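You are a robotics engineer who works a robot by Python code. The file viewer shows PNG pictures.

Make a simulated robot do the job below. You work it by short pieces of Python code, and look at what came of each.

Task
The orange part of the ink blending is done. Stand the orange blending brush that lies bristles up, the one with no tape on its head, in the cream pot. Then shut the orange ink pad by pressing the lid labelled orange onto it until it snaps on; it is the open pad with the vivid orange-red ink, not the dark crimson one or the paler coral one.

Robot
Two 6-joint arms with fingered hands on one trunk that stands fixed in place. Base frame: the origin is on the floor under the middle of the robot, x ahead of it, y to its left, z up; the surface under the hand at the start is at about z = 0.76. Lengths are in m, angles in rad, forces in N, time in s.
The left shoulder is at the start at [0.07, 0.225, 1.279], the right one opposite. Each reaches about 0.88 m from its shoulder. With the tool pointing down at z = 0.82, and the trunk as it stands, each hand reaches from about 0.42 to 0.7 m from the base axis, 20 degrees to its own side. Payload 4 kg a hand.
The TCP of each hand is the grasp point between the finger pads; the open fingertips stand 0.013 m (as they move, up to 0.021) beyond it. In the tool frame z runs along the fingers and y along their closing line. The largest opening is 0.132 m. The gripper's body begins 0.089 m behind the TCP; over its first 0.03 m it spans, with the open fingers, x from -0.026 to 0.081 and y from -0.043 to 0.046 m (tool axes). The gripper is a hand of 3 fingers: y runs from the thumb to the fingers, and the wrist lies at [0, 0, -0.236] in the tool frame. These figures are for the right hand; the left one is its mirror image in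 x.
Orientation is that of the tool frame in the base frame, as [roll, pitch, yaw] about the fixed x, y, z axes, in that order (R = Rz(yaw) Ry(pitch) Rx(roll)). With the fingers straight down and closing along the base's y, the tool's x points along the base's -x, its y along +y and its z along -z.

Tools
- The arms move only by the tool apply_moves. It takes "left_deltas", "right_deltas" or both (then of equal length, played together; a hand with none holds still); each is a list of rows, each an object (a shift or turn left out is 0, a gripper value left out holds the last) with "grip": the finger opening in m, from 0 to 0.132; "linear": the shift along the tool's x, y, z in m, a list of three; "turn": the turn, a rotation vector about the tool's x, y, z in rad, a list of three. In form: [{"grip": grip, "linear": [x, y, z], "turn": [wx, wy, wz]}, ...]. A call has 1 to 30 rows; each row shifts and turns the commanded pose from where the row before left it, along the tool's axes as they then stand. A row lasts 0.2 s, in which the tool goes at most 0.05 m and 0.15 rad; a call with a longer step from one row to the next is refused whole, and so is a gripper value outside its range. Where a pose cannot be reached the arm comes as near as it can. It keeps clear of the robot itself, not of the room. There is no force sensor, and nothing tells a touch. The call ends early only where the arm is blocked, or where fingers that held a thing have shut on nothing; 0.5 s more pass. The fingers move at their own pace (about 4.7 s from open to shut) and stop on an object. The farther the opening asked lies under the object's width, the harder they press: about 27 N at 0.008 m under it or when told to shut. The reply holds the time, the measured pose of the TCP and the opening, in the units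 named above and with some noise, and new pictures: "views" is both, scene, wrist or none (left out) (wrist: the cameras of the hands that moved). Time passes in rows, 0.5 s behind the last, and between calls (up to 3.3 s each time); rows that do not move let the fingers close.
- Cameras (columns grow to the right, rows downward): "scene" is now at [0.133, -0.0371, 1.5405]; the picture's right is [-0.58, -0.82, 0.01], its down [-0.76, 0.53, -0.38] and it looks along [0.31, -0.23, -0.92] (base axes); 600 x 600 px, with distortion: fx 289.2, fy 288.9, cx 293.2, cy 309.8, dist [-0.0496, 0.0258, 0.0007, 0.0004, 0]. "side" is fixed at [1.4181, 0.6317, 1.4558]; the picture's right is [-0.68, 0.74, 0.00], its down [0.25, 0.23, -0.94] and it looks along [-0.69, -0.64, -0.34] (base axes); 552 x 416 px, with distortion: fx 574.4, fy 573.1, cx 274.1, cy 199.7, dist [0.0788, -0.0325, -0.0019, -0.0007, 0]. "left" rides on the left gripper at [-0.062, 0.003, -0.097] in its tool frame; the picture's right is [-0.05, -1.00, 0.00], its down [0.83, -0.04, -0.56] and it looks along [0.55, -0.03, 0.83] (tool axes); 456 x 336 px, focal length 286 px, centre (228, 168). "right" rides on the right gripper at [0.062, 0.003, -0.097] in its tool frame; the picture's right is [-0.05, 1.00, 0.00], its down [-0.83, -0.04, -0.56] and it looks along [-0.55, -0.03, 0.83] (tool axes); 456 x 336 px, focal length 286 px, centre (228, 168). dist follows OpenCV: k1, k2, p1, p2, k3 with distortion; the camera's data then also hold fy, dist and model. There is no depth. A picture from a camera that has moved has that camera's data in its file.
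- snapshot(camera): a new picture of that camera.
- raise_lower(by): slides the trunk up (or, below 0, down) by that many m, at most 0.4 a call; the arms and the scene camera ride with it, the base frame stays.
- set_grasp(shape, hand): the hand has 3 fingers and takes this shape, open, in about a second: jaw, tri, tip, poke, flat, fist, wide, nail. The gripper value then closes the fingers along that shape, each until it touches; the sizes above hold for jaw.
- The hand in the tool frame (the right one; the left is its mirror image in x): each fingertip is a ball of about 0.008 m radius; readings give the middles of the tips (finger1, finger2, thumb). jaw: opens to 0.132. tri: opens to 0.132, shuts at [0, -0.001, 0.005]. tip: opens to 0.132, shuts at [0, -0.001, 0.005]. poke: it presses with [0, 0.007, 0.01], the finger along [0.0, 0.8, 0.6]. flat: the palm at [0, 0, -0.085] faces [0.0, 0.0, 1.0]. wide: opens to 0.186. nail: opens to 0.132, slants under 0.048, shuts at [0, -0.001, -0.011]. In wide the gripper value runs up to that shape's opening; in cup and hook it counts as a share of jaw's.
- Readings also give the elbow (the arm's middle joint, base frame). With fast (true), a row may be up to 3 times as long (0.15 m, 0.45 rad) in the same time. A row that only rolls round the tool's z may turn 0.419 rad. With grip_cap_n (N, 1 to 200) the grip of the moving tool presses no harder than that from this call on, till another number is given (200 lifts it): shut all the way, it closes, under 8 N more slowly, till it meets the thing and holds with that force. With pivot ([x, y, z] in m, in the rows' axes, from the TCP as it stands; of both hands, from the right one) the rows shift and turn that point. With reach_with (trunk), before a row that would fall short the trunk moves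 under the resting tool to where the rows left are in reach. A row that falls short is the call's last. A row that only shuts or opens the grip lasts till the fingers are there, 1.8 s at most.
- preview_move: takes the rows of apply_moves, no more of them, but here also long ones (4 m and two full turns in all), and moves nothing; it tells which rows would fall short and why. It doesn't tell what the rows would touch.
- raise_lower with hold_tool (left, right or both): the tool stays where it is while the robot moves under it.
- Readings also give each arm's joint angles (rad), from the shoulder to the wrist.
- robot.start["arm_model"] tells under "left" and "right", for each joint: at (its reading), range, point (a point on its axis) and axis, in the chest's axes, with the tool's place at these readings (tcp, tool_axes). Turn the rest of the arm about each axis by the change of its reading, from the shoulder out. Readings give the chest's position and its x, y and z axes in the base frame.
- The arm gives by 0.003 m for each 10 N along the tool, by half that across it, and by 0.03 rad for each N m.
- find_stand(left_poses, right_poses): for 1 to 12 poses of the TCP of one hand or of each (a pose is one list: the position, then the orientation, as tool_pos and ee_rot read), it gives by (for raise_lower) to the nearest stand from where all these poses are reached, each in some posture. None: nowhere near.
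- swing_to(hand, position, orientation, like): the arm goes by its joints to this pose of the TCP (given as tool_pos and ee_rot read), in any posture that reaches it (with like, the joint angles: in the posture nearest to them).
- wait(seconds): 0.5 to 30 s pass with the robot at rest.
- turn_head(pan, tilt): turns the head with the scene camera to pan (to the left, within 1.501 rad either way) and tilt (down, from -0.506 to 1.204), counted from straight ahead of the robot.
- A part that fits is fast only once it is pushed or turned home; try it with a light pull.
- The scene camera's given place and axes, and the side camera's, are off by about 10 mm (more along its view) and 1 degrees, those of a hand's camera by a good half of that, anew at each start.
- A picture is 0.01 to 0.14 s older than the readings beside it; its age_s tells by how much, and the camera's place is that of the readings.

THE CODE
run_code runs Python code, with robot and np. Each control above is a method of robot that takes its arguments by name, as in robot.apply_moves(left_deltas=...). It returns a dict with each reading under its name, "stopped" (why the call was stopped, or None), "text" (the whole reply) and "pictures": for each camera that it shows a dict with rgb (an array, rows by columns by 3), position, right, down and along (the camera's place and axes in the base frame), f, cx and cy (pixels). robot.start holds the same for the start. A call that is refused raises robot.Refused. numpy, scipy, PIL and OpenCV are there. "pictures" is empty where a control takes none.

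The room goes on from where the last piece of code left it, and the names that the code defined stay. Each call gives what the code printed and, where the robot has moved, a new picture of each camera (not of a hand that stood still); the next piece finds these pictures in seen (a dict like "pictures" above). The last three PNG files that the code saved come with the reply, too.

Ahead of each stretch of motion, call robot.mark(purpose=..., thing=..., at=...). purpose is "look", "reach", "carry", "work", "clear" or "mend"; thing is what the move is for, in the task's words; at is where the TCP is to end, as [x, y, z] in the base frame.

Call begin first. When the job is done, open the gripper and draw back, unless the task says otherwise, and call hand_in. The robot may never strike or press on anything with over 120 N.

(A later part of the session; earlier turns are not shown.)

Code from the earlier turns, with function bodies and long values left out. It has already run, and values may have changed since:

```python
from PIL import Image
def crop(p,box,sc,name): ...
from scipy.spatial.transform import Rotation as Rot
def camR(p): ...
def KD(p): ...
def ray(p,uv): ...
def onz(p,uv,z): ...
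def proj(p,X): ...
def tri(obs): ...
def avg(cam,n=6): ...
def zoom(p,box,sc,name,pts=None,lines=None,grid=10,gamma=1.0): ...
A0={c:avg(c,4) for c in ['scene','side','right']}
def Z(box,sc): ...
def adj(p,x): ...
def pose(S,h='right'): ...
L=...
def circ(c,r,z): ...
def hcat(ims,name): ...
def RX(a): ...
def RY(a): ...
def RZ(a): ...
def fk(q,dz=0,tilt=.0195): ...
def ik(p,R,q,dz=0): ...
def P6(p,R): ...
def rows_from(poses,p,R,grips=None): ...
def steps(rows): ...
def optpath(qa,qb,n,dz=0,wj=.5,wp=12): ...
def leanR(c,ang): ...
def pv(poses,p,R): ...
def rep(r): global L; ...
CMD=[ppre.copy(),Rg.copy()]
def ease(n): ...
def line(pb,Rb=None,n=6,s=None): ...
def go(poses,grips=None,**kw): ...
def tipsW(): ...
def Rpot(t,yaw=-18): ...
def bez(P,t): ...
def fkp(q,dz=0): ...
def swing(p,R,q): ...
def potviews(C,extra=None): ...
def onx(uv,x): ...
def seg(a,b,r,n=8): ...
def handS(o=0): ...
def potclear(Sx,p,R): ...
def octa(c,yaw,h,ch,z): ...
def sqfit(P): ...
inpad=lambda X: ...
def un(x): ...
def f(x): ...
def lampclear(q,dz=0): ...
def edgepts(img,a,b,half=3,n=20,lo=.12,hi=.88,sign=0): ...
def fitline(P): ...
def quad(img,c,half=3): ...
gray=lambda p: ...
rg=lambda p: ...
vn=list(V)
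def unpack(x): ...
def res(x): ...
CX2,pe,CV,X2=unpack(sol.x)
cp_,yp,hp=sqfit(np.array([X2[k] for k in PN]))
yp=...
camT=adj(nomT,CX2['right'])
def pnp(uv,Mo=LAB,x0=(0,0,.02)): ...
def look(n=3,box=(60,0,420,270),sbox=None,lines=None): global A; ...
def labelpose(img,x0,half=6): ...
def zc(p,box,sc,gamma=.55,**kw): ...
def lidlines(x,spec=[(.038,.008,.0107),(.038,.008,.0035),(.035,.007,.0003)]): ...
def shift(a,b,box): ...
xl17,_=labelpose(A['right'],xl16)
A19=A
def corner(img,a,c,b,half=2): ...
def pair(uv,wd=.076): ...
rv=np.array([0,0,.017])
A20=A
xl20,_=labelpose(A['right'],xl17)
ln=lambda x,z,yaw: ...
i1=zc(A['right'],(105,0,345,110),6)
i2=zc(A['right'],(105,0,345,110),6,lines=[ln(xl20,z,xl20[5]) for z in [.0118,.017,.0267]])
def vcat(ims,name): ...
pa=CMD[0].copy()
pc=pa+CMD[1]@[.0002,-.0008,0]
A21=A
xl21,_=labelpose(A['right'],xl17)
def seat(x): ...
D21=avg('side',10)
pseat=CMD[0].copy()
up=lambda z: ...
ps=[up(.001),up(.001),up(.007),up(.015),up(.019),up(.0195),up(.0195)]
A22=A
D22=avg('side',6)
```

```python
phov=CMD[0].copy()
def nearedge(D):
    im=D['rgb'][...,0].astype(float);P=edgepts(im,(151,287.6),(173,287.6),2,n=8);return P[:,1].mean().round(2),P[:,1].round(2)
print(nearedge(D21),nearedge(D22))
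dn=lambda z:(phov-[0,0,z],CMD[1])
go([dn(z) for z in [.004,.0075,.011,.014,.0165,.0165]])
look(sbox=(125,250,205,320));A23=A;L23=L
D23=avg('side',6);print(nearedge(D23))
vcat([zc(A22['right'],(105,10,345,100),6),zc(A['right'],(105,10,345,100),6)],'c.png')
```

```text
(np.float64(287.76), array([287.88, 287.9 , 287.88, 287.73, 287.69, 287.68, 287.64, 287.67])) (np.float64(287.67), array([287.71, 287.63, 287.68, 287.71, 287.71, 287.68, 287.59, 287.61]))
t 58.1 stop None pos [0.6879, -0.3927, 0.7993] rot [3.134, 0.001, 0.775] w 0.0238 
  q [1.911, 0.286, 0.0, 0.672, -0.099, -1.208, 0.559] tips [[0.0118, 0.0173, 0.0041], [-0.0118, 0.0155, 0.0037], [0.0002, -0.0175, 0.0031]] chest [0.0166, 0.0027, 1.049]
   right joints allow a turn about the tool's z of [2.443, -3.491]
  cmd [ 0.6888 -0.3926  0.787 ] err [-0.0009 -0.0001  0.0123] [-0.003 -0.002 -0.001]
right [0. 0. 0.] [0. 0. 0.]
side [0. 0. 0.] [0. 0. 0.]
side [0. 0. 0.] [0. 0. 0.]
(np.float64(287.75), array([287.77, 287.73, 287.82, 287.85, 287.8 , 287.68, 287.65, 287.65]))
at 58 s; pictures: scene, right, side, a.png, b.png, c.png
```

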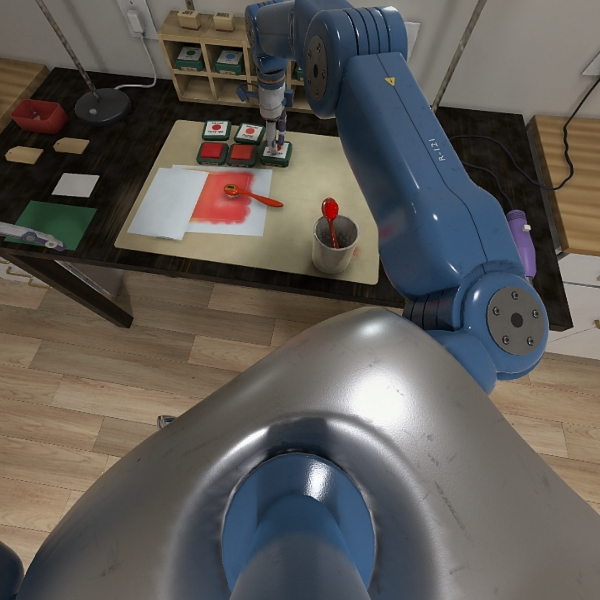

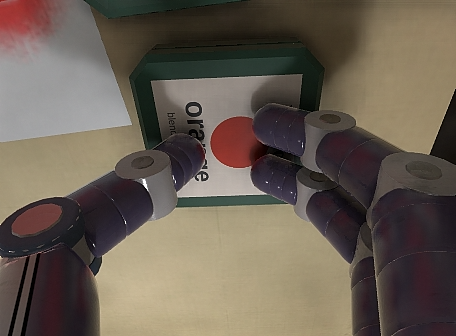

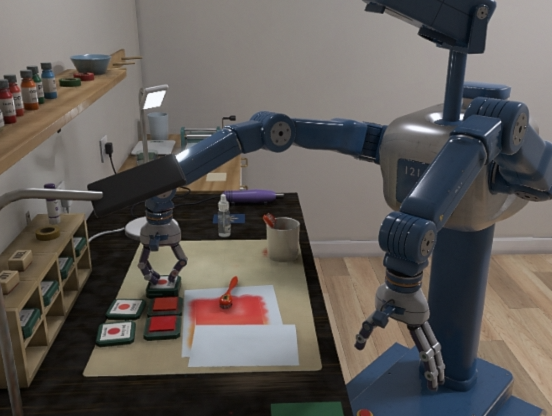

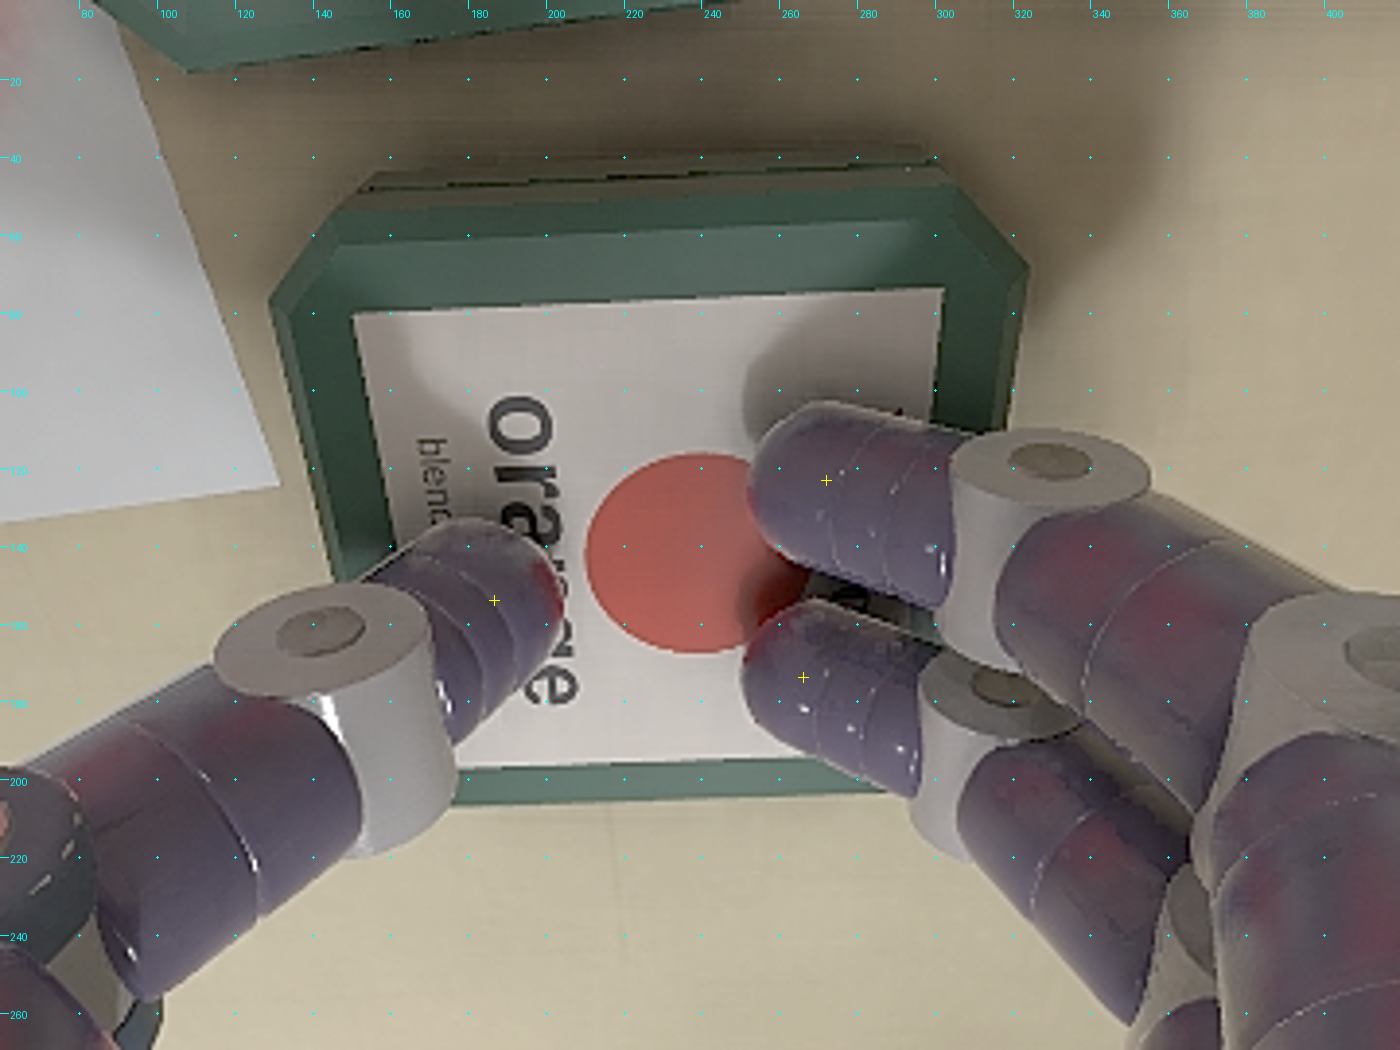

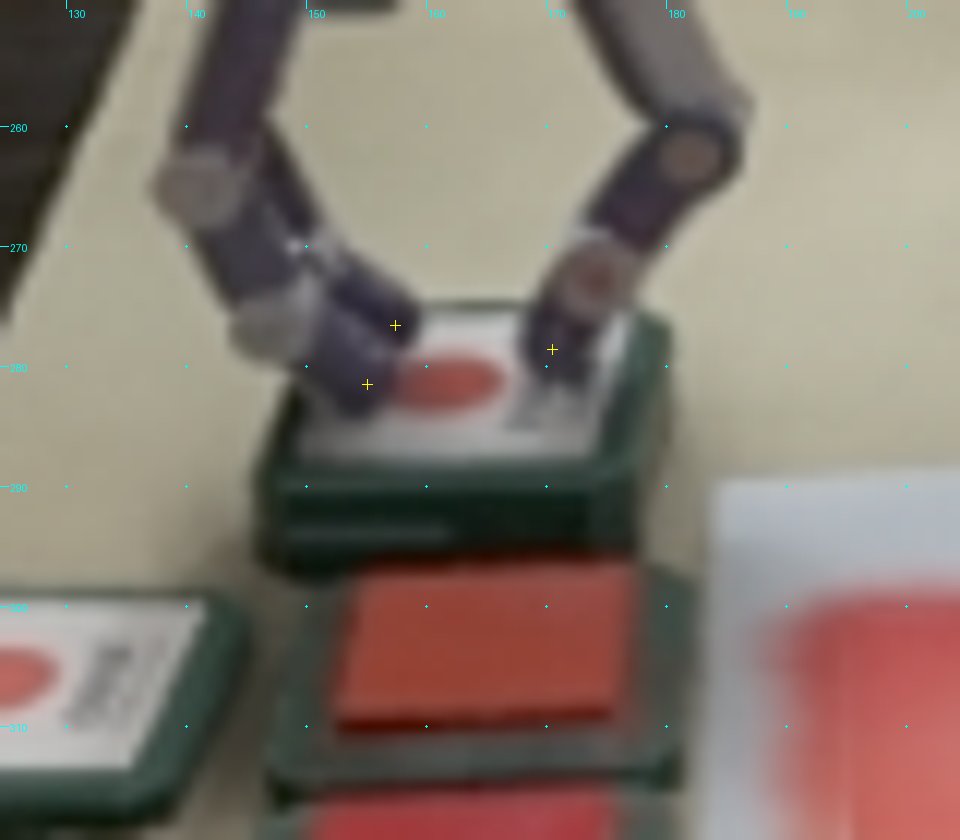

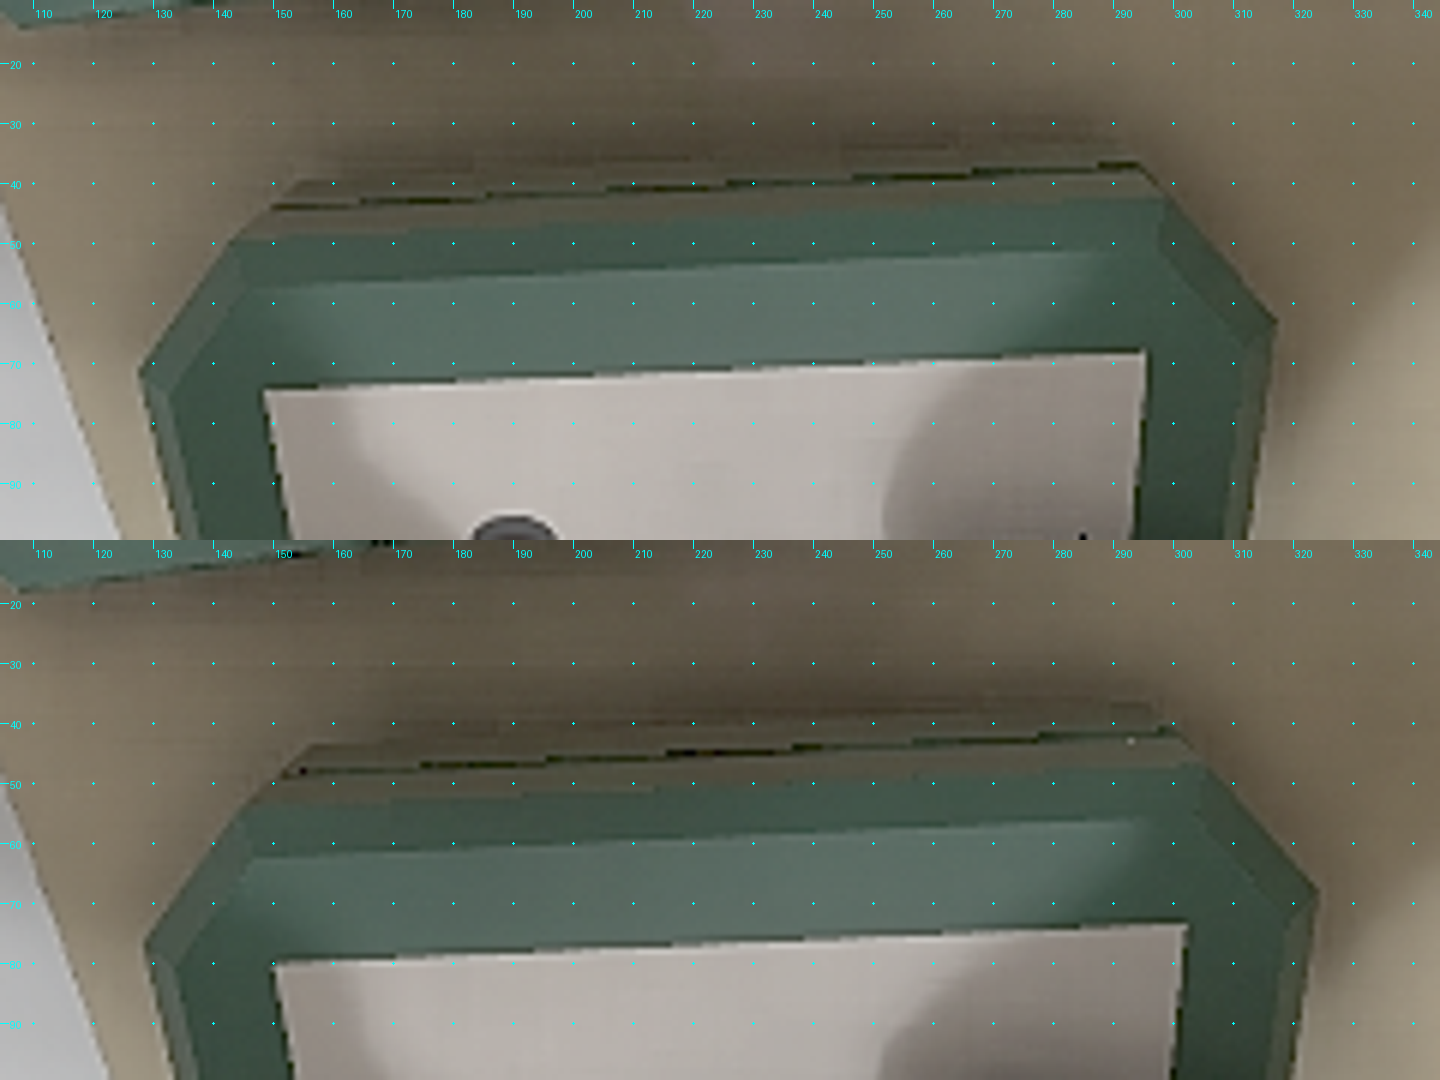

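```python
sd=adj(A0['side'],CX2['side']+pe[vn.index('d0')]);ux=RZ(yp)[:,1]
for z in [.785,.786,.787,.788,.789]: print(z,proj(sd,np.r_[cp_[:2],z]+ux*.029),proj(sd,np.r_[cp_[:2],z]-ux*.029))
print('base edge',proj(sd,np.r_[cp_[:2],.7754]+ux*.038),'ink',proj(sd,cp_+ux*.0256))
for nm,D in [('0',A0['side']),('19',A19['side']),('20',A20['side']),('21',D21),('22',D22),('23',D23)]:
    print(nm,D['rgb'][272:299,151:156,1].mean(1).round().astype(int))
for nm,D,v1,v2 in [('20',A20['side'],286.9,274.4),('21',D21,287.7,275.3)]:
    im=D['rgb'][...,0].astype(float);print(nm,edgepts(im,(151,v1),(173,v1),2,n=8)[:,1].mean(),edgepts(im,(154,v2),(176,v2),1.2,n=8,sign=1)[:,1].mean())
s=avg('scene',8)
zoom(s,(165,35,300,90),10,'a.png',gamma=.6)
zoom(D23,(0,225,100,345),9,'b.png',gamma=.6)
vcat([zc(A19['right'],(110,0,190,70),9,gamma=.45),zc(A21['right'],(60,0,200,30),9,gamma=.5)],'c.png')
```

```text
0.785 [[161.3046 288.7844]] [[164.652 277.103]]
0.786 [[161.277  288.4098]] [[164.626  276.7403]]
0.787 [[161.2493 288.035 ]] [[164.6001 276.3775]]
0.788 [[161.2217 287.6601]] [[164.5741 276.0145]]
0.789 [[161.194  287.2849]] [[164.5481 275.6513]]
base edge [[161.0267 294.2881]] ink [[161.5512 288.6542]]
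0 [142 143 144 144 145 145 145 116  74  52  47  45  44  41  41  41  43  29  13  46  75  74  52  20   8  16  46]
19 [128 129 118 118 126 147 146  89  52  39  25  21  20  12   7   5   4   9   6  19  35  38  26  11   7   7  20]
20 [144 143 109 119 140 141 128 132 141 131 130 131 135 147 148 110  56  35  20  15  16  27  26  11   7   7  19]
21 [143 144 145 119 106 132 128 128 130 133 133 129 129 137 150 141  91  49  35  16  13  18  27  15   8   8  20]
22 [32 29 38 41 41 39 36 27 23 23 28 44 56 66 72 69 44 33 33 16 13 18 28 15  7  8 24]
23 [54 44 37 36 42 44 38 32 27 23 23 25 33 53 68 66 43 32 36 17 12 18 28 15  8  9 24]
20 286.99956168548255 274.7180099071929
21 287.75763668354875 275.8035931938855
scene [0. 0. 0.] [0. 0. 0.]
at 58 s; pictures: a.png, b.png, c.png
```

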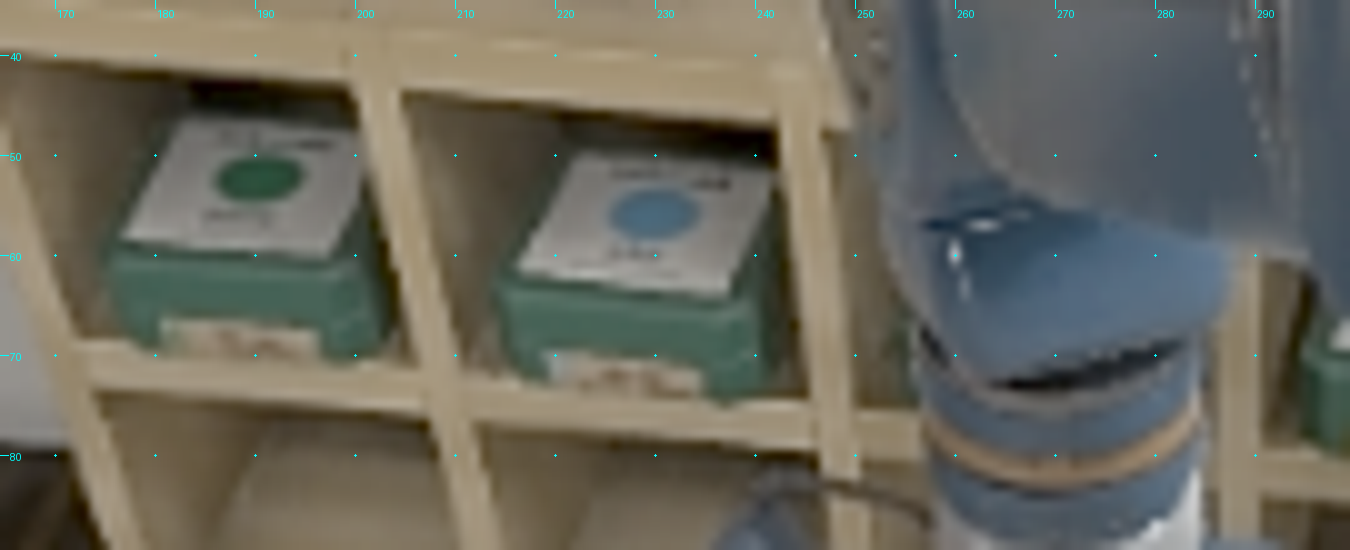

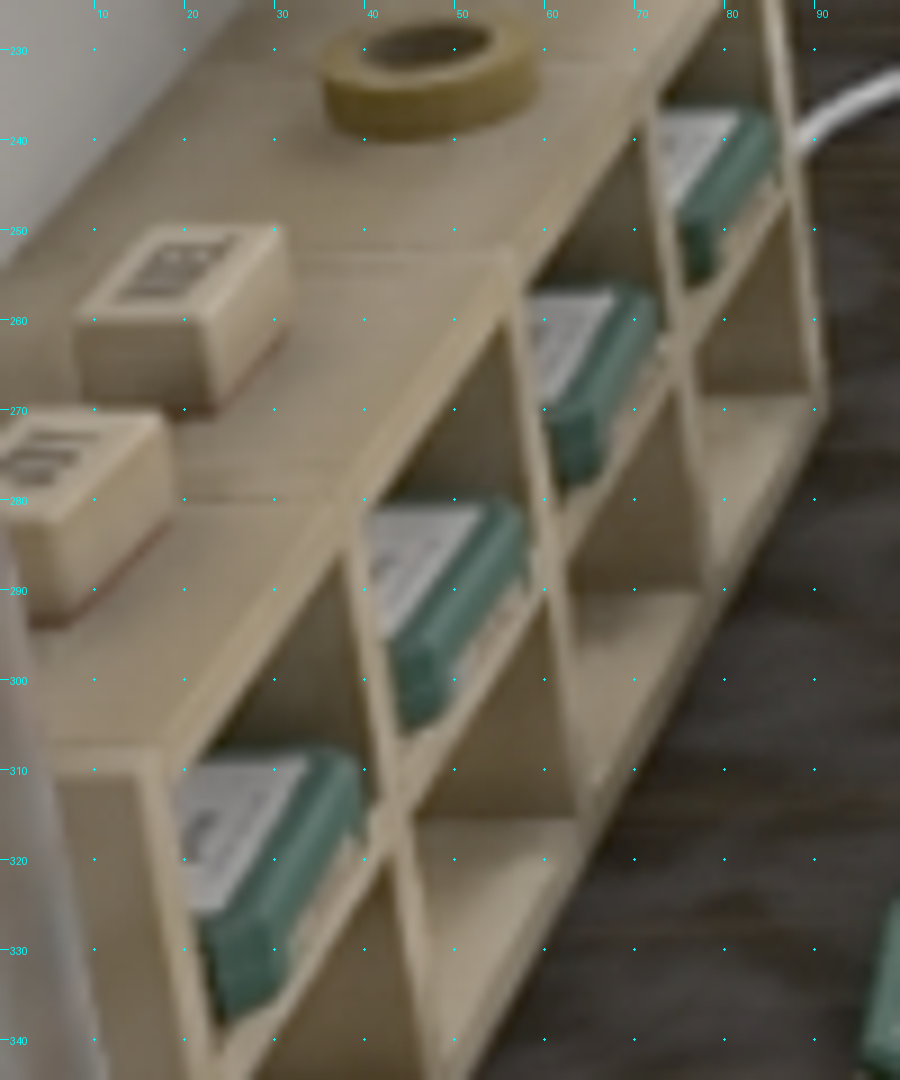

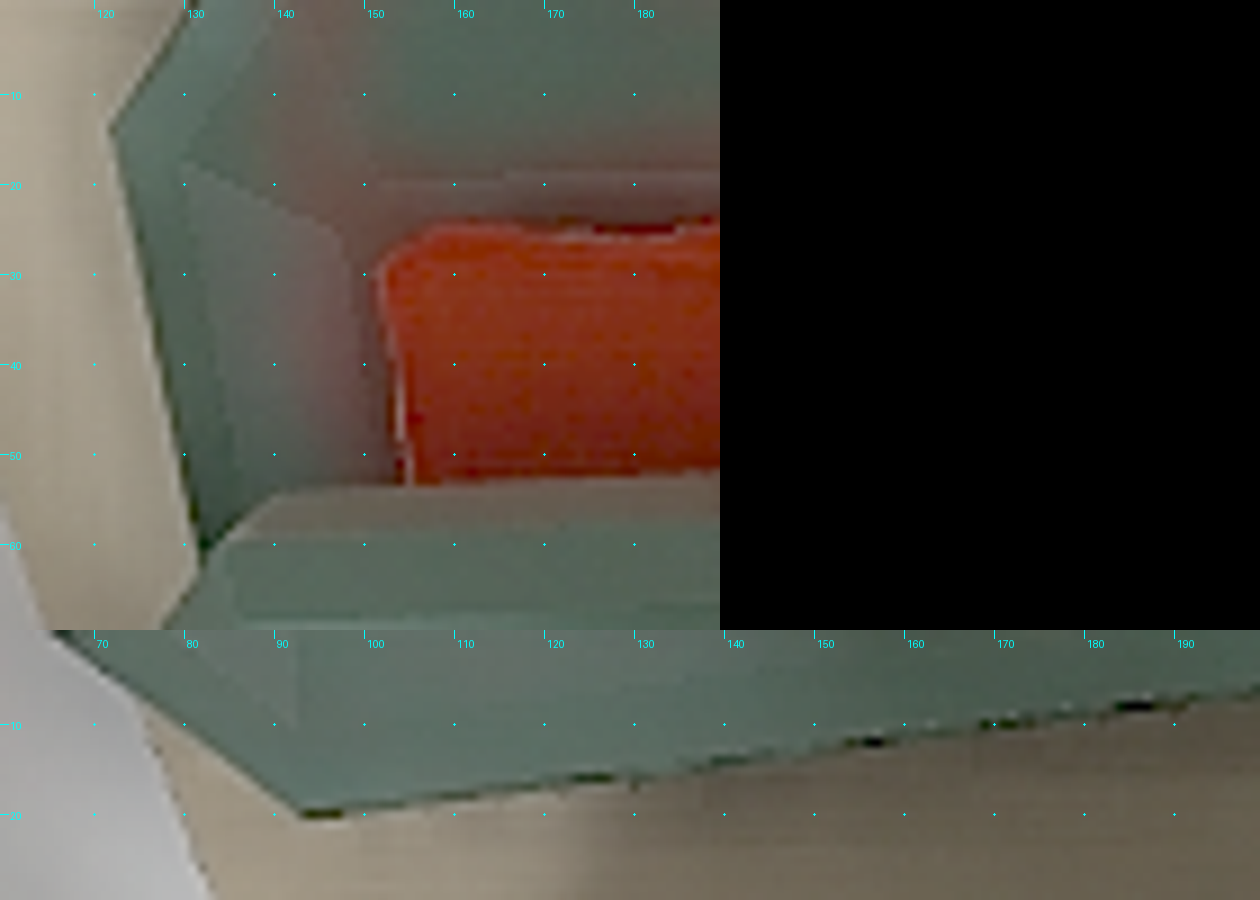

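```python
go([dn(z) for z in [.0195,.0225,.0245,.0245]])
look(sbox=(125,250,205,320));A24=A;L24=L
D24=avg('side',6);print(nearedge(D24),D24['rgb'][272:299,151:156,1].mean(1).round().astype(int),L['chest axes'])
vcat([zc(A23['right'],(105,10,345,100),6),zc(A['right'],(105,10,345,100),6)],'c.png')
```

```text
t 59.1 stop None pos [0.6906, -0.3931, 0.797] rot [3.125, -0.001, 0.775] w 0.0205 
  q [1.902, 0.286, 0.0, 0.661, -0.101, -1.199, 0.559] tips [[0.0116, 0.0146, 0.0027], [-0.0115, 0.0137, 0.0036], [0.0004, -0.0134, 0.001]] chest [0.0173, 0.0024, 1.0491]
   right joints allow a turn about the tool's z of [2.443, -3.491]
  cmd [ 0.6888 -0.3926  0.779 ] err [ 0.0018 -0.0005  0.018 ] [-0.008 -0.009 -0.001]
right [0. 0. 0.] [0. 0. 0.]
side [0. 0. 0.] [0. 0. 0.]
side [0. 0. 0.] [0. 0. 0.]
(np.float64(287.82), array([287.81, 287.92, 287.96, 287.96, 287.83, 287.8 , 287.74, 287.54])) [53 44 41 36 40 46 39 34 31 26 24 25 32 48 66 67 46 31 36 17 12 15 28 17  7  8 22] [[0.9999, 0.0, -0.0148], [0.0, 1.0, -0.0019], [0.0148, 0.0019, 0.9999]]
at 59 s; pictures: scene, right, side, a.png, b.png, c.png
```

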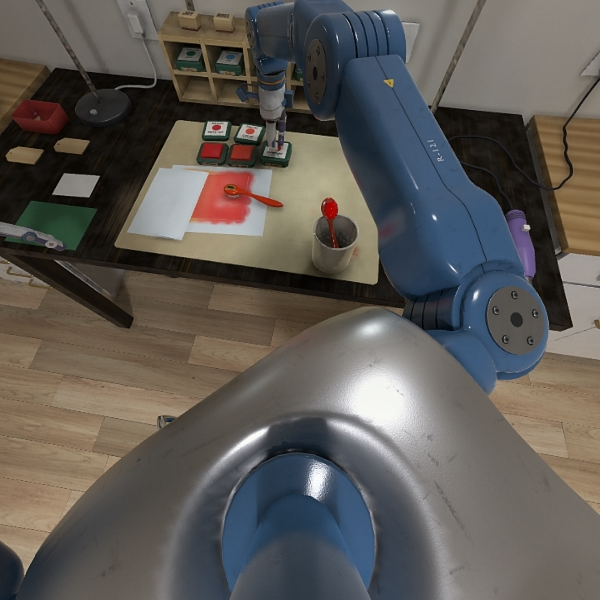

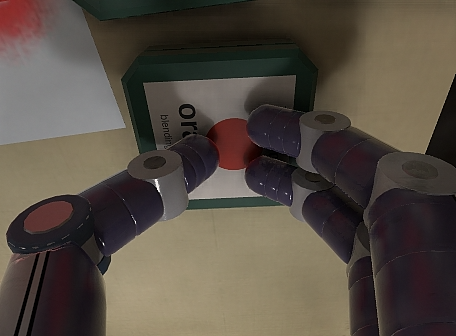

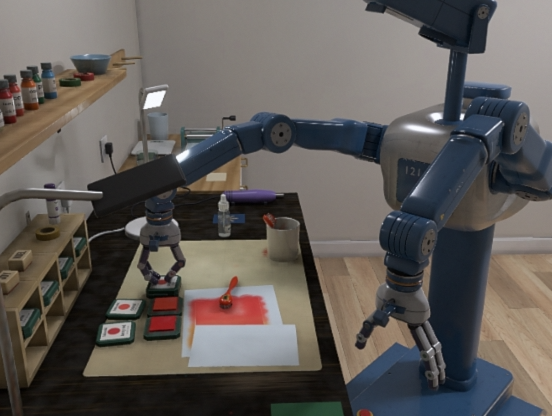

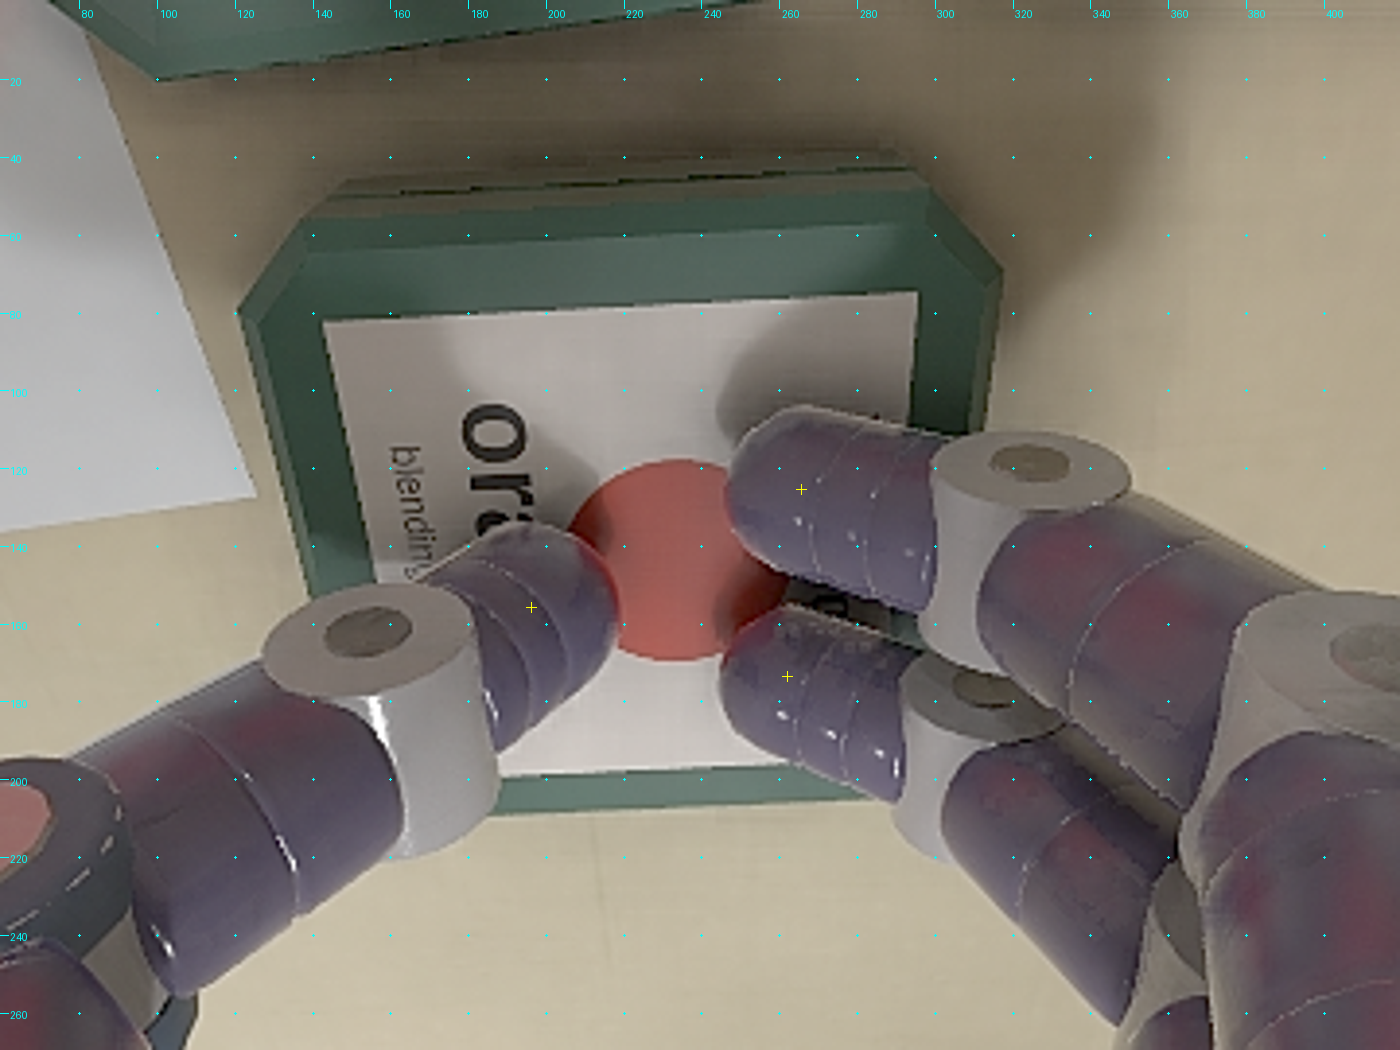

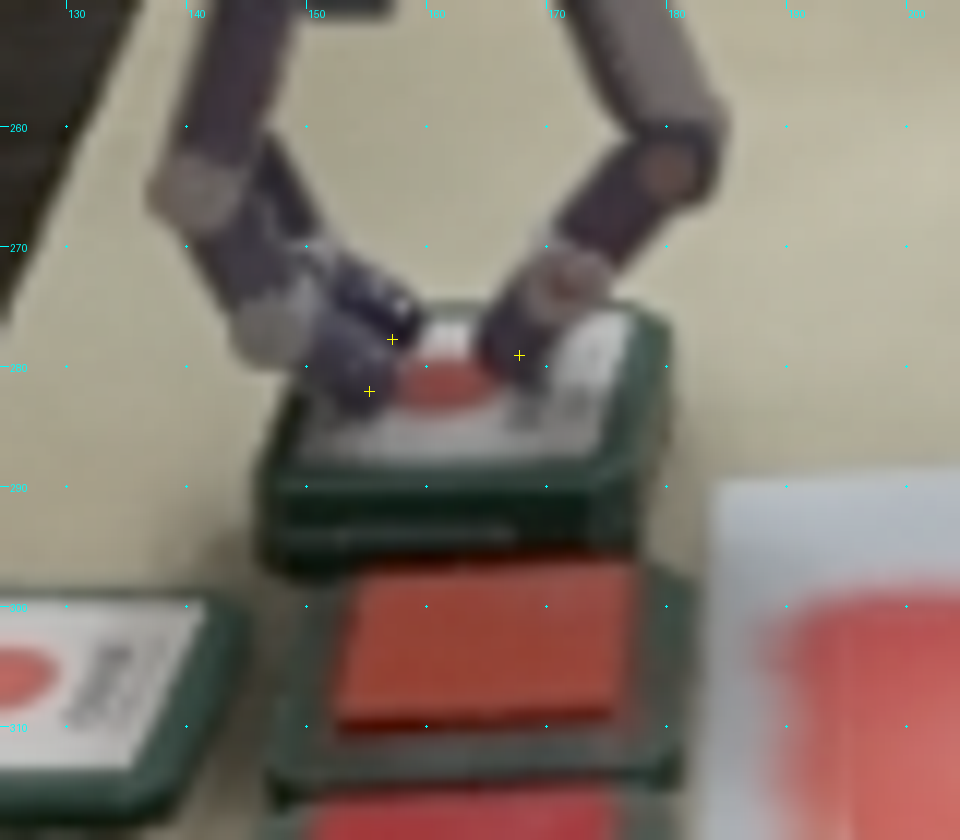

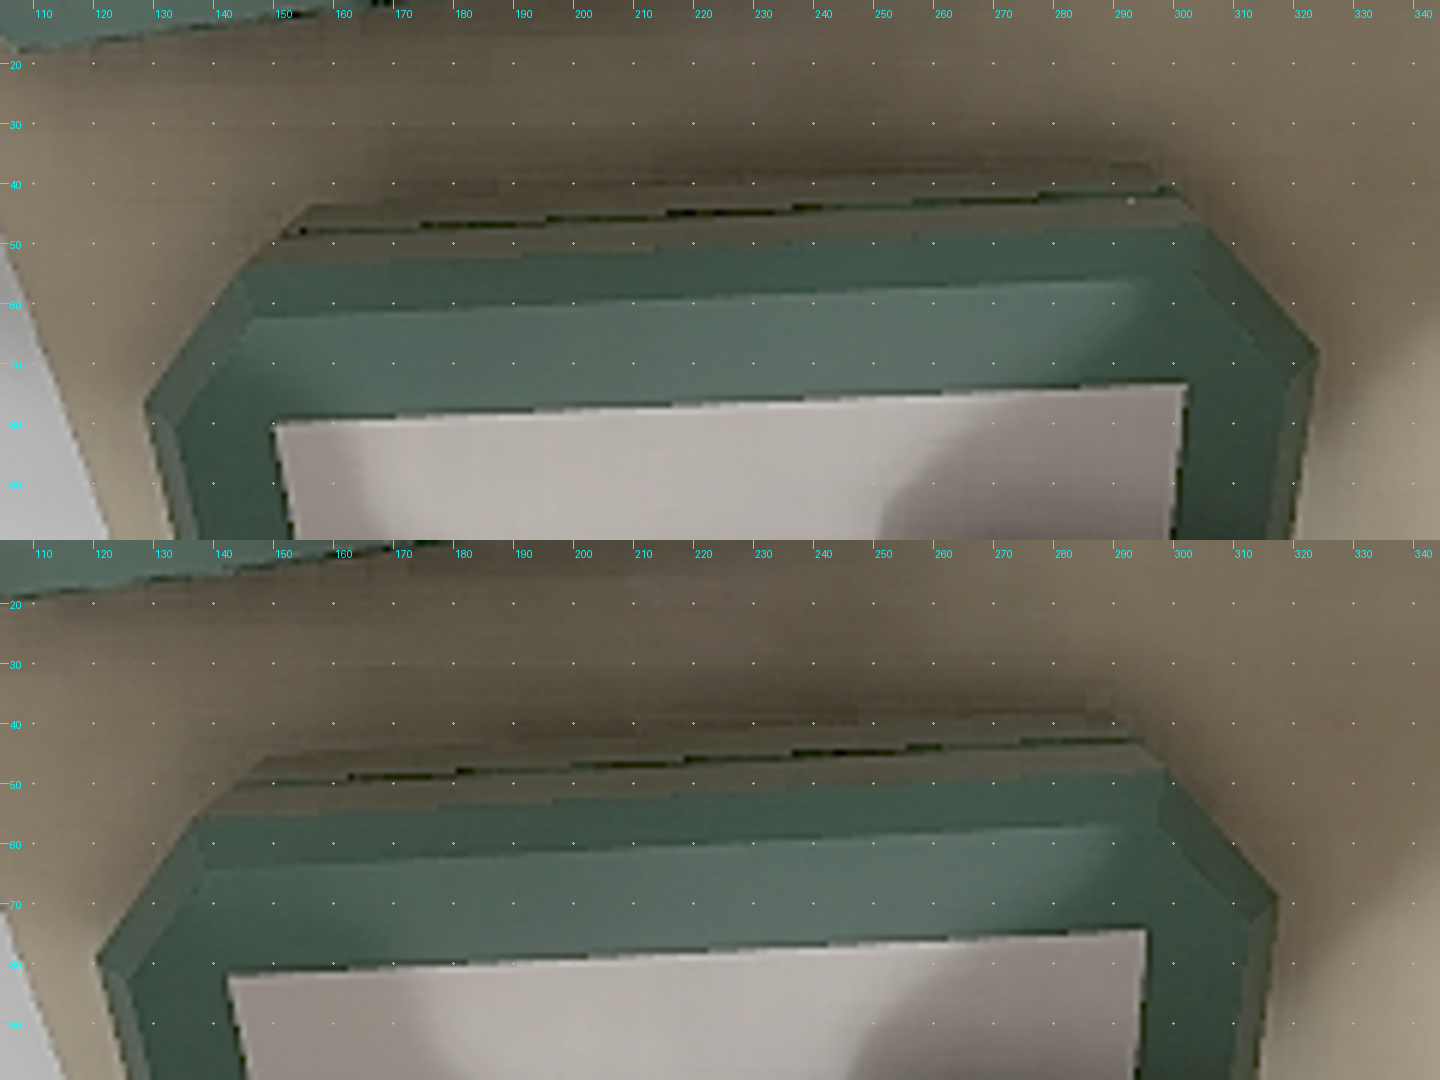

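```python
robot.mark(purpose='work',thing='lid labelled orange: light pull to check that it has snapped on',at=[float(pseat[0]),float(pseat[1]),.792])
go([dn(.016),dn(.007),dn(.001),dn(0),dn(0),dn(0)],grips=[None,None,None,.085,.085,.085])
if L['right_gripper_width']>.081:
    go([up(.014),up(.006),up(.0008),up(.0008),up(.0008)],grips=[None,None,None,0,0],grip_cap_n=5)
look(sbox=(125,250,205,320));A25=A;L25=L;xl25,_=labelpose(A['right'],xl21);seat(xl25)
D25=avg('side',8);print(nearedge(D25))
```

```text
t 61.2 stop None pos [0.6905, -0.3923, 0.8042] rot [3.137, 0.004, 0.774] w 0.0818 
  q [1.932, 0.288, 0.0, 0.686, -0.108, -1.216, 0.562] tips [[0.0124, 0.0495, 0.0044], [-0.0122, 0.05, 0.0056], [-0.0005, -0.0523, 0.0042]] chest [0.0208, -0.0, 1.0484]
   right joints allow a turn about the tool's z of [2.443, -3.491]
  cmd [ 0.6888 -0.3926  0.8035] err [0.0017 0.0003 0.0007] [-0.003  0.002 -0.002]
t 63.4 stop None pos [0.691, -0.3935, 0.7864] rot [3.139, 0.004, 0.774] w 0.0719 
  q [1.895, 0.288, 0.0, 0.672, -0.099, -1.194, 0.557] tips [[0.0118, 0.0429, 0.0054], [-0.0115, 0.0431, 0.0053], [-0.0002, -0.0471, 0.0035]] chest [0.0208, -0.0001, 1.0484]
   right joints allow a turn about the tool's z of [2.443, -3.491]
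  cmd [ 0.6888 -0.3926  0.7848] err [ 0.0022 -0.0009  0.0016] [-0.002  0.004 -0.002]
right [0. 0. 0.] [0. 0. 0.]
side [0. 0. 0.] [0. 0. 0.]
label in tool [ 0.0004 -0.0017 -0.0012  0.0057  0.01    0.0072] 0.12
side [0. 0. 0.] [0. 0. 0.]
(np.float64(287.79), array([288.  , 287.85, 287.89, 287.85, 287.72, 287.68, 287.66, 287.67]))
at 63 s; pictures: scene, right, left, side, a.png, b.png, c.png
```

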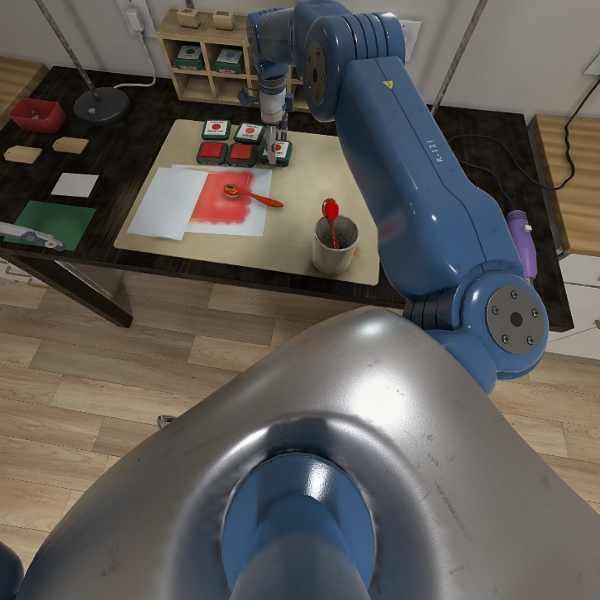

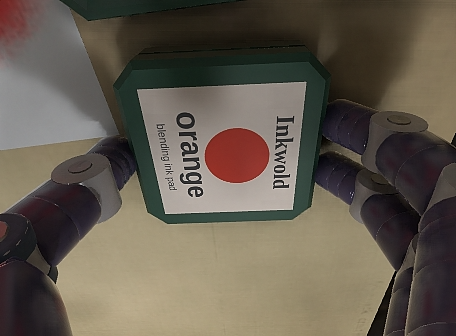

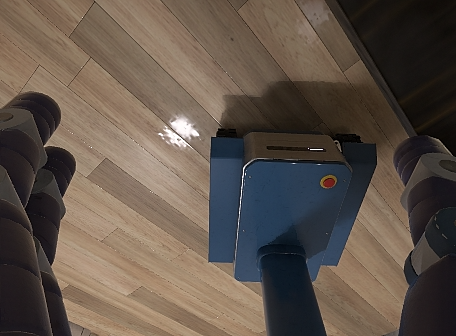

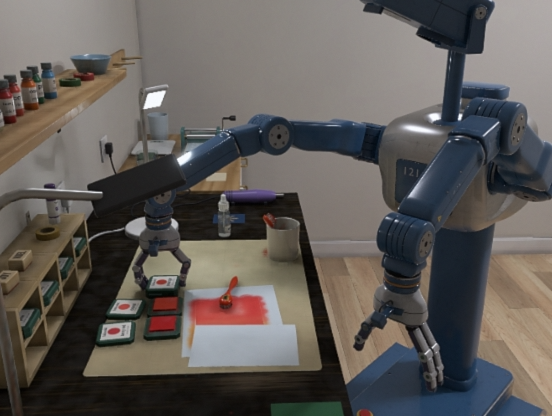

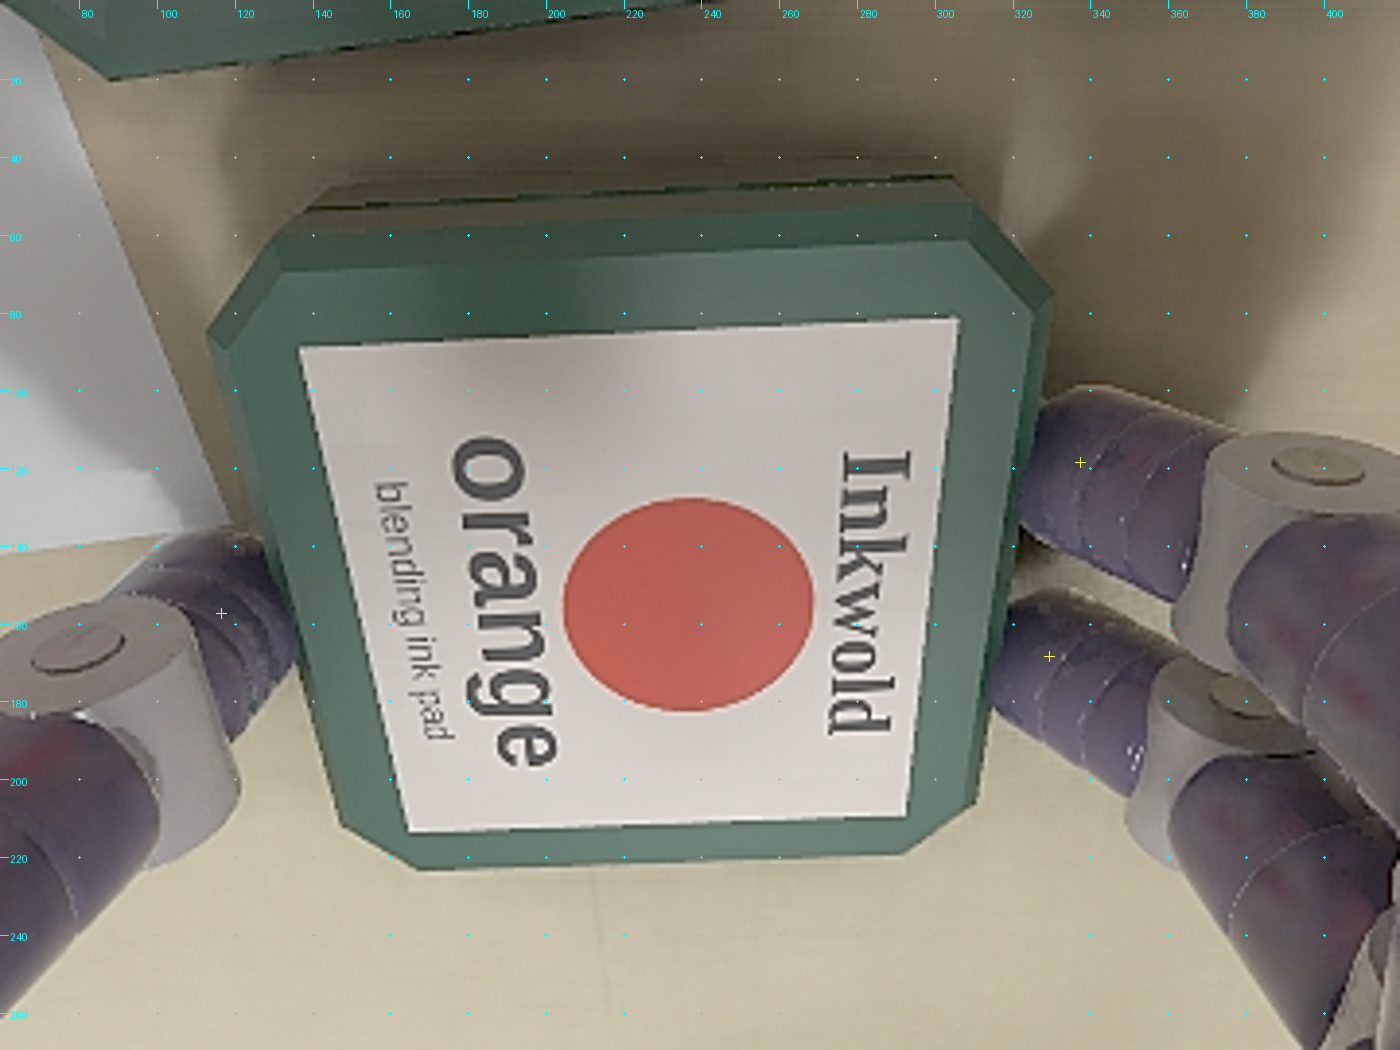

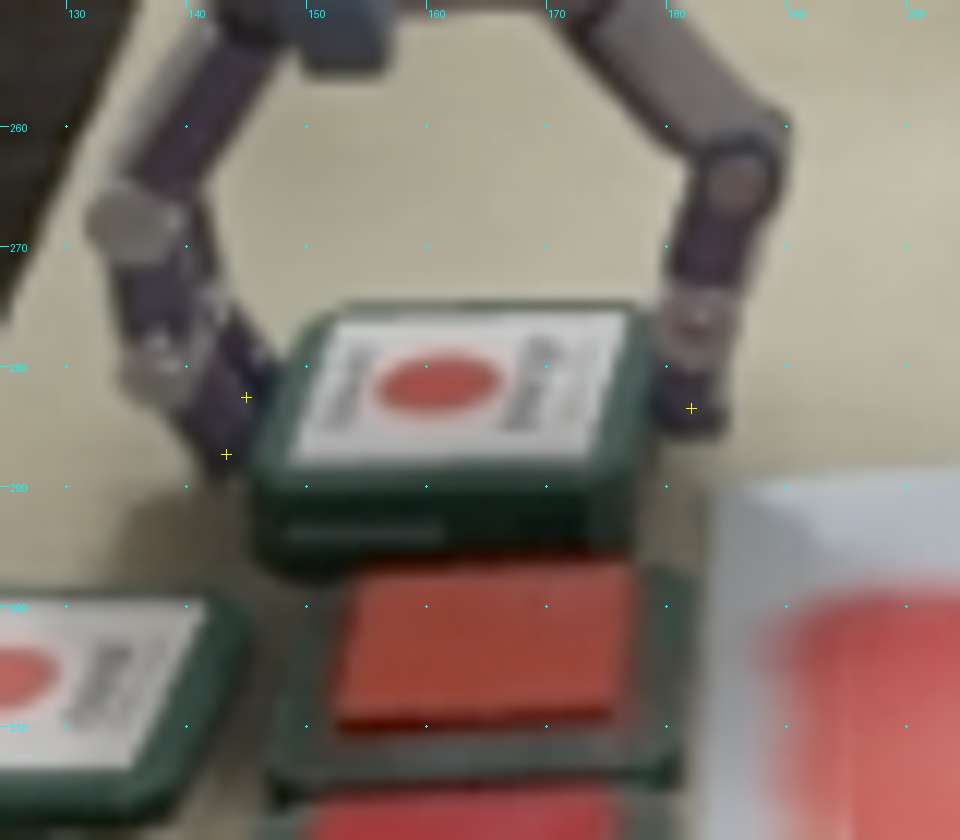

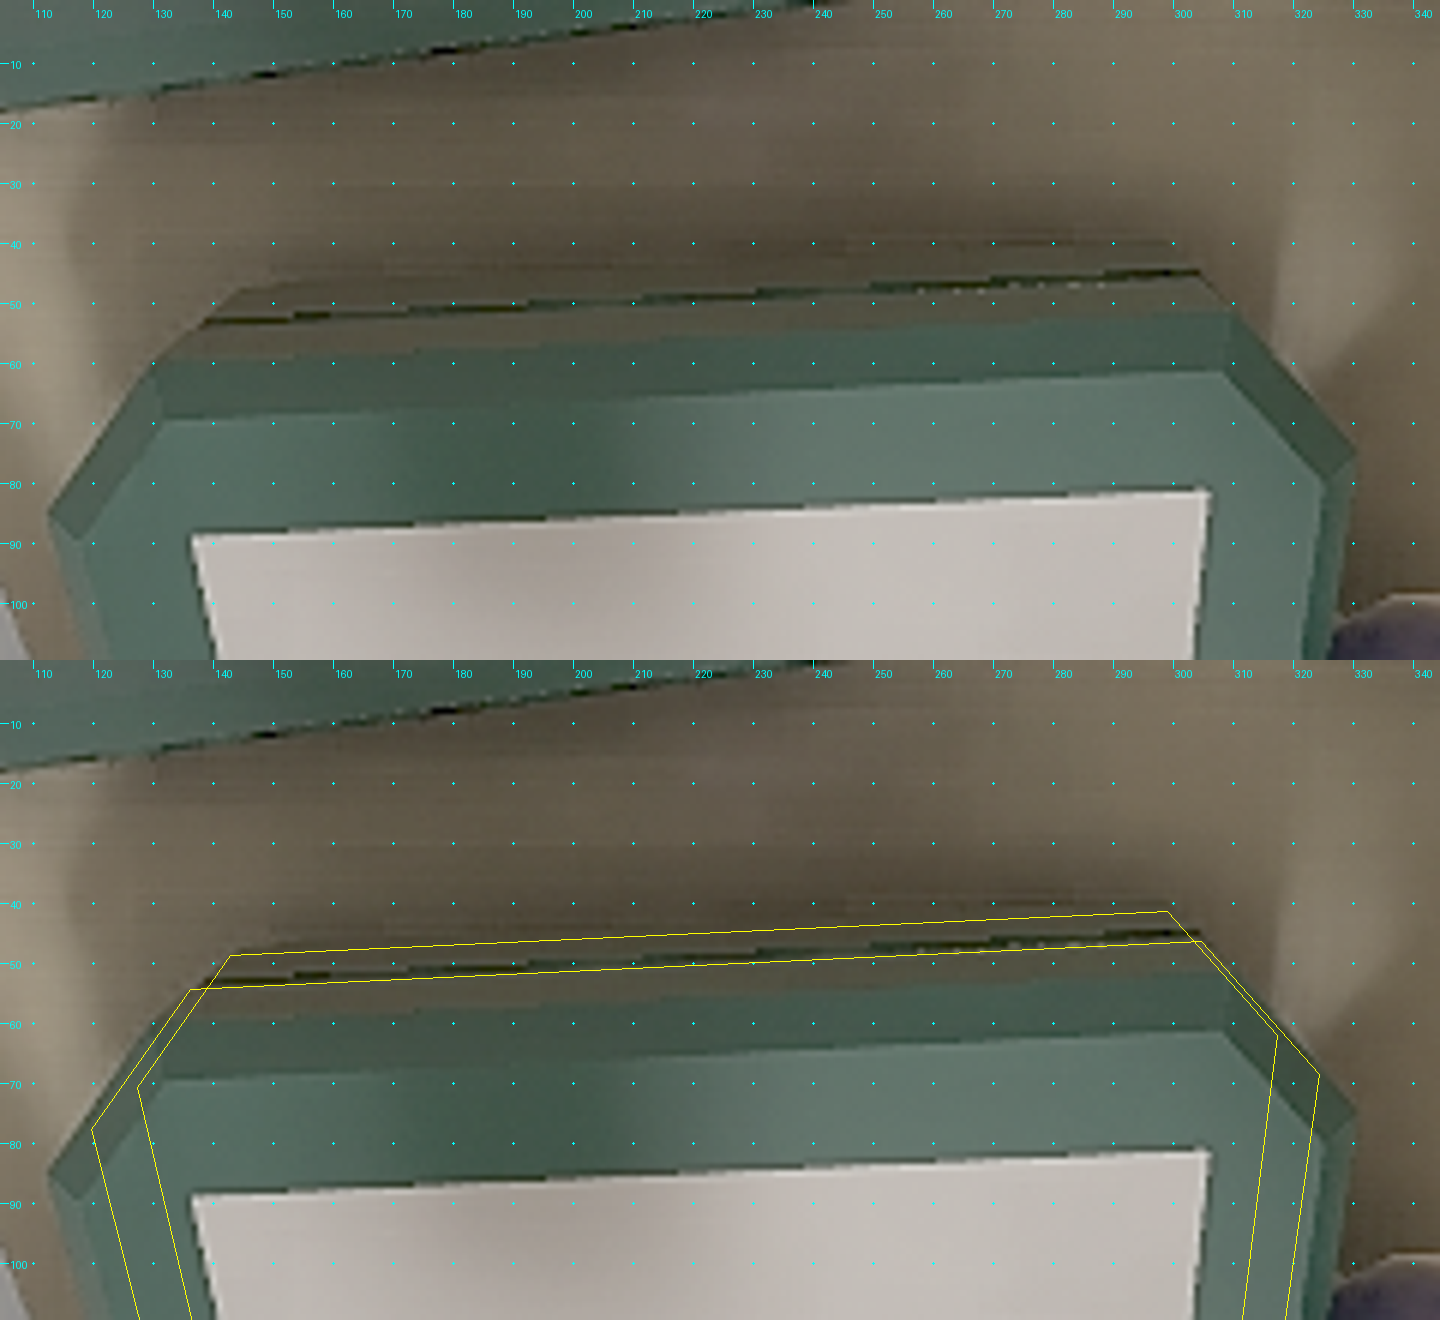

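```python
go([up(.004),up(.0075),up(.0075)])
look(sbox=(125,250,205,320));A26=A;L26=L;xl26,_=labelpose(A['right'],xl25)
D26=avg('side',8)
vcat([zc(A25['right'],(105,0,345,100),6),zc(A['right'],(105,0,345,100),6)],'c.png')
hcat([zc(D,(135,265,190,305),14) for D in [D25,D26]],'b.png')
```

```text
t 64.1 stop None pos [0.6889, -0.3942, 0.794] rot [3.137, 0.004, 0.774] w 0.0718 
  q [1.915, 0.288, 0.0, 0.688, -0.105, -1.196, 0.56] tips [[0.0118, 0.0429, 0.0054], [-0.0115, 0.0431, 0.0053], [-0.0002, -0.0471, 0.0035]] chest [0.0207, -0.0, 1.0484]
   right joints allow a turn about the tool's z of [2.443, -3.491]
  cmd [ 0.6888 -0.3926  0.7915] err [ 0.0001 -0.0016  0.0025] [-0.003  0.002 -0.002]
right [0. 0. 0.] [0. 0. 0.]
side [0. 0. 0.] [0. 0. 0.]
label in tool [ 0.0004 -0.0019 -0.0011  0.0014  0.005   0.0058] 0.18
side [0. 0. 0.] [0. 0. 0.]
at 64 s; pictures: scene, right, side, a.png, c.png, b.png
```

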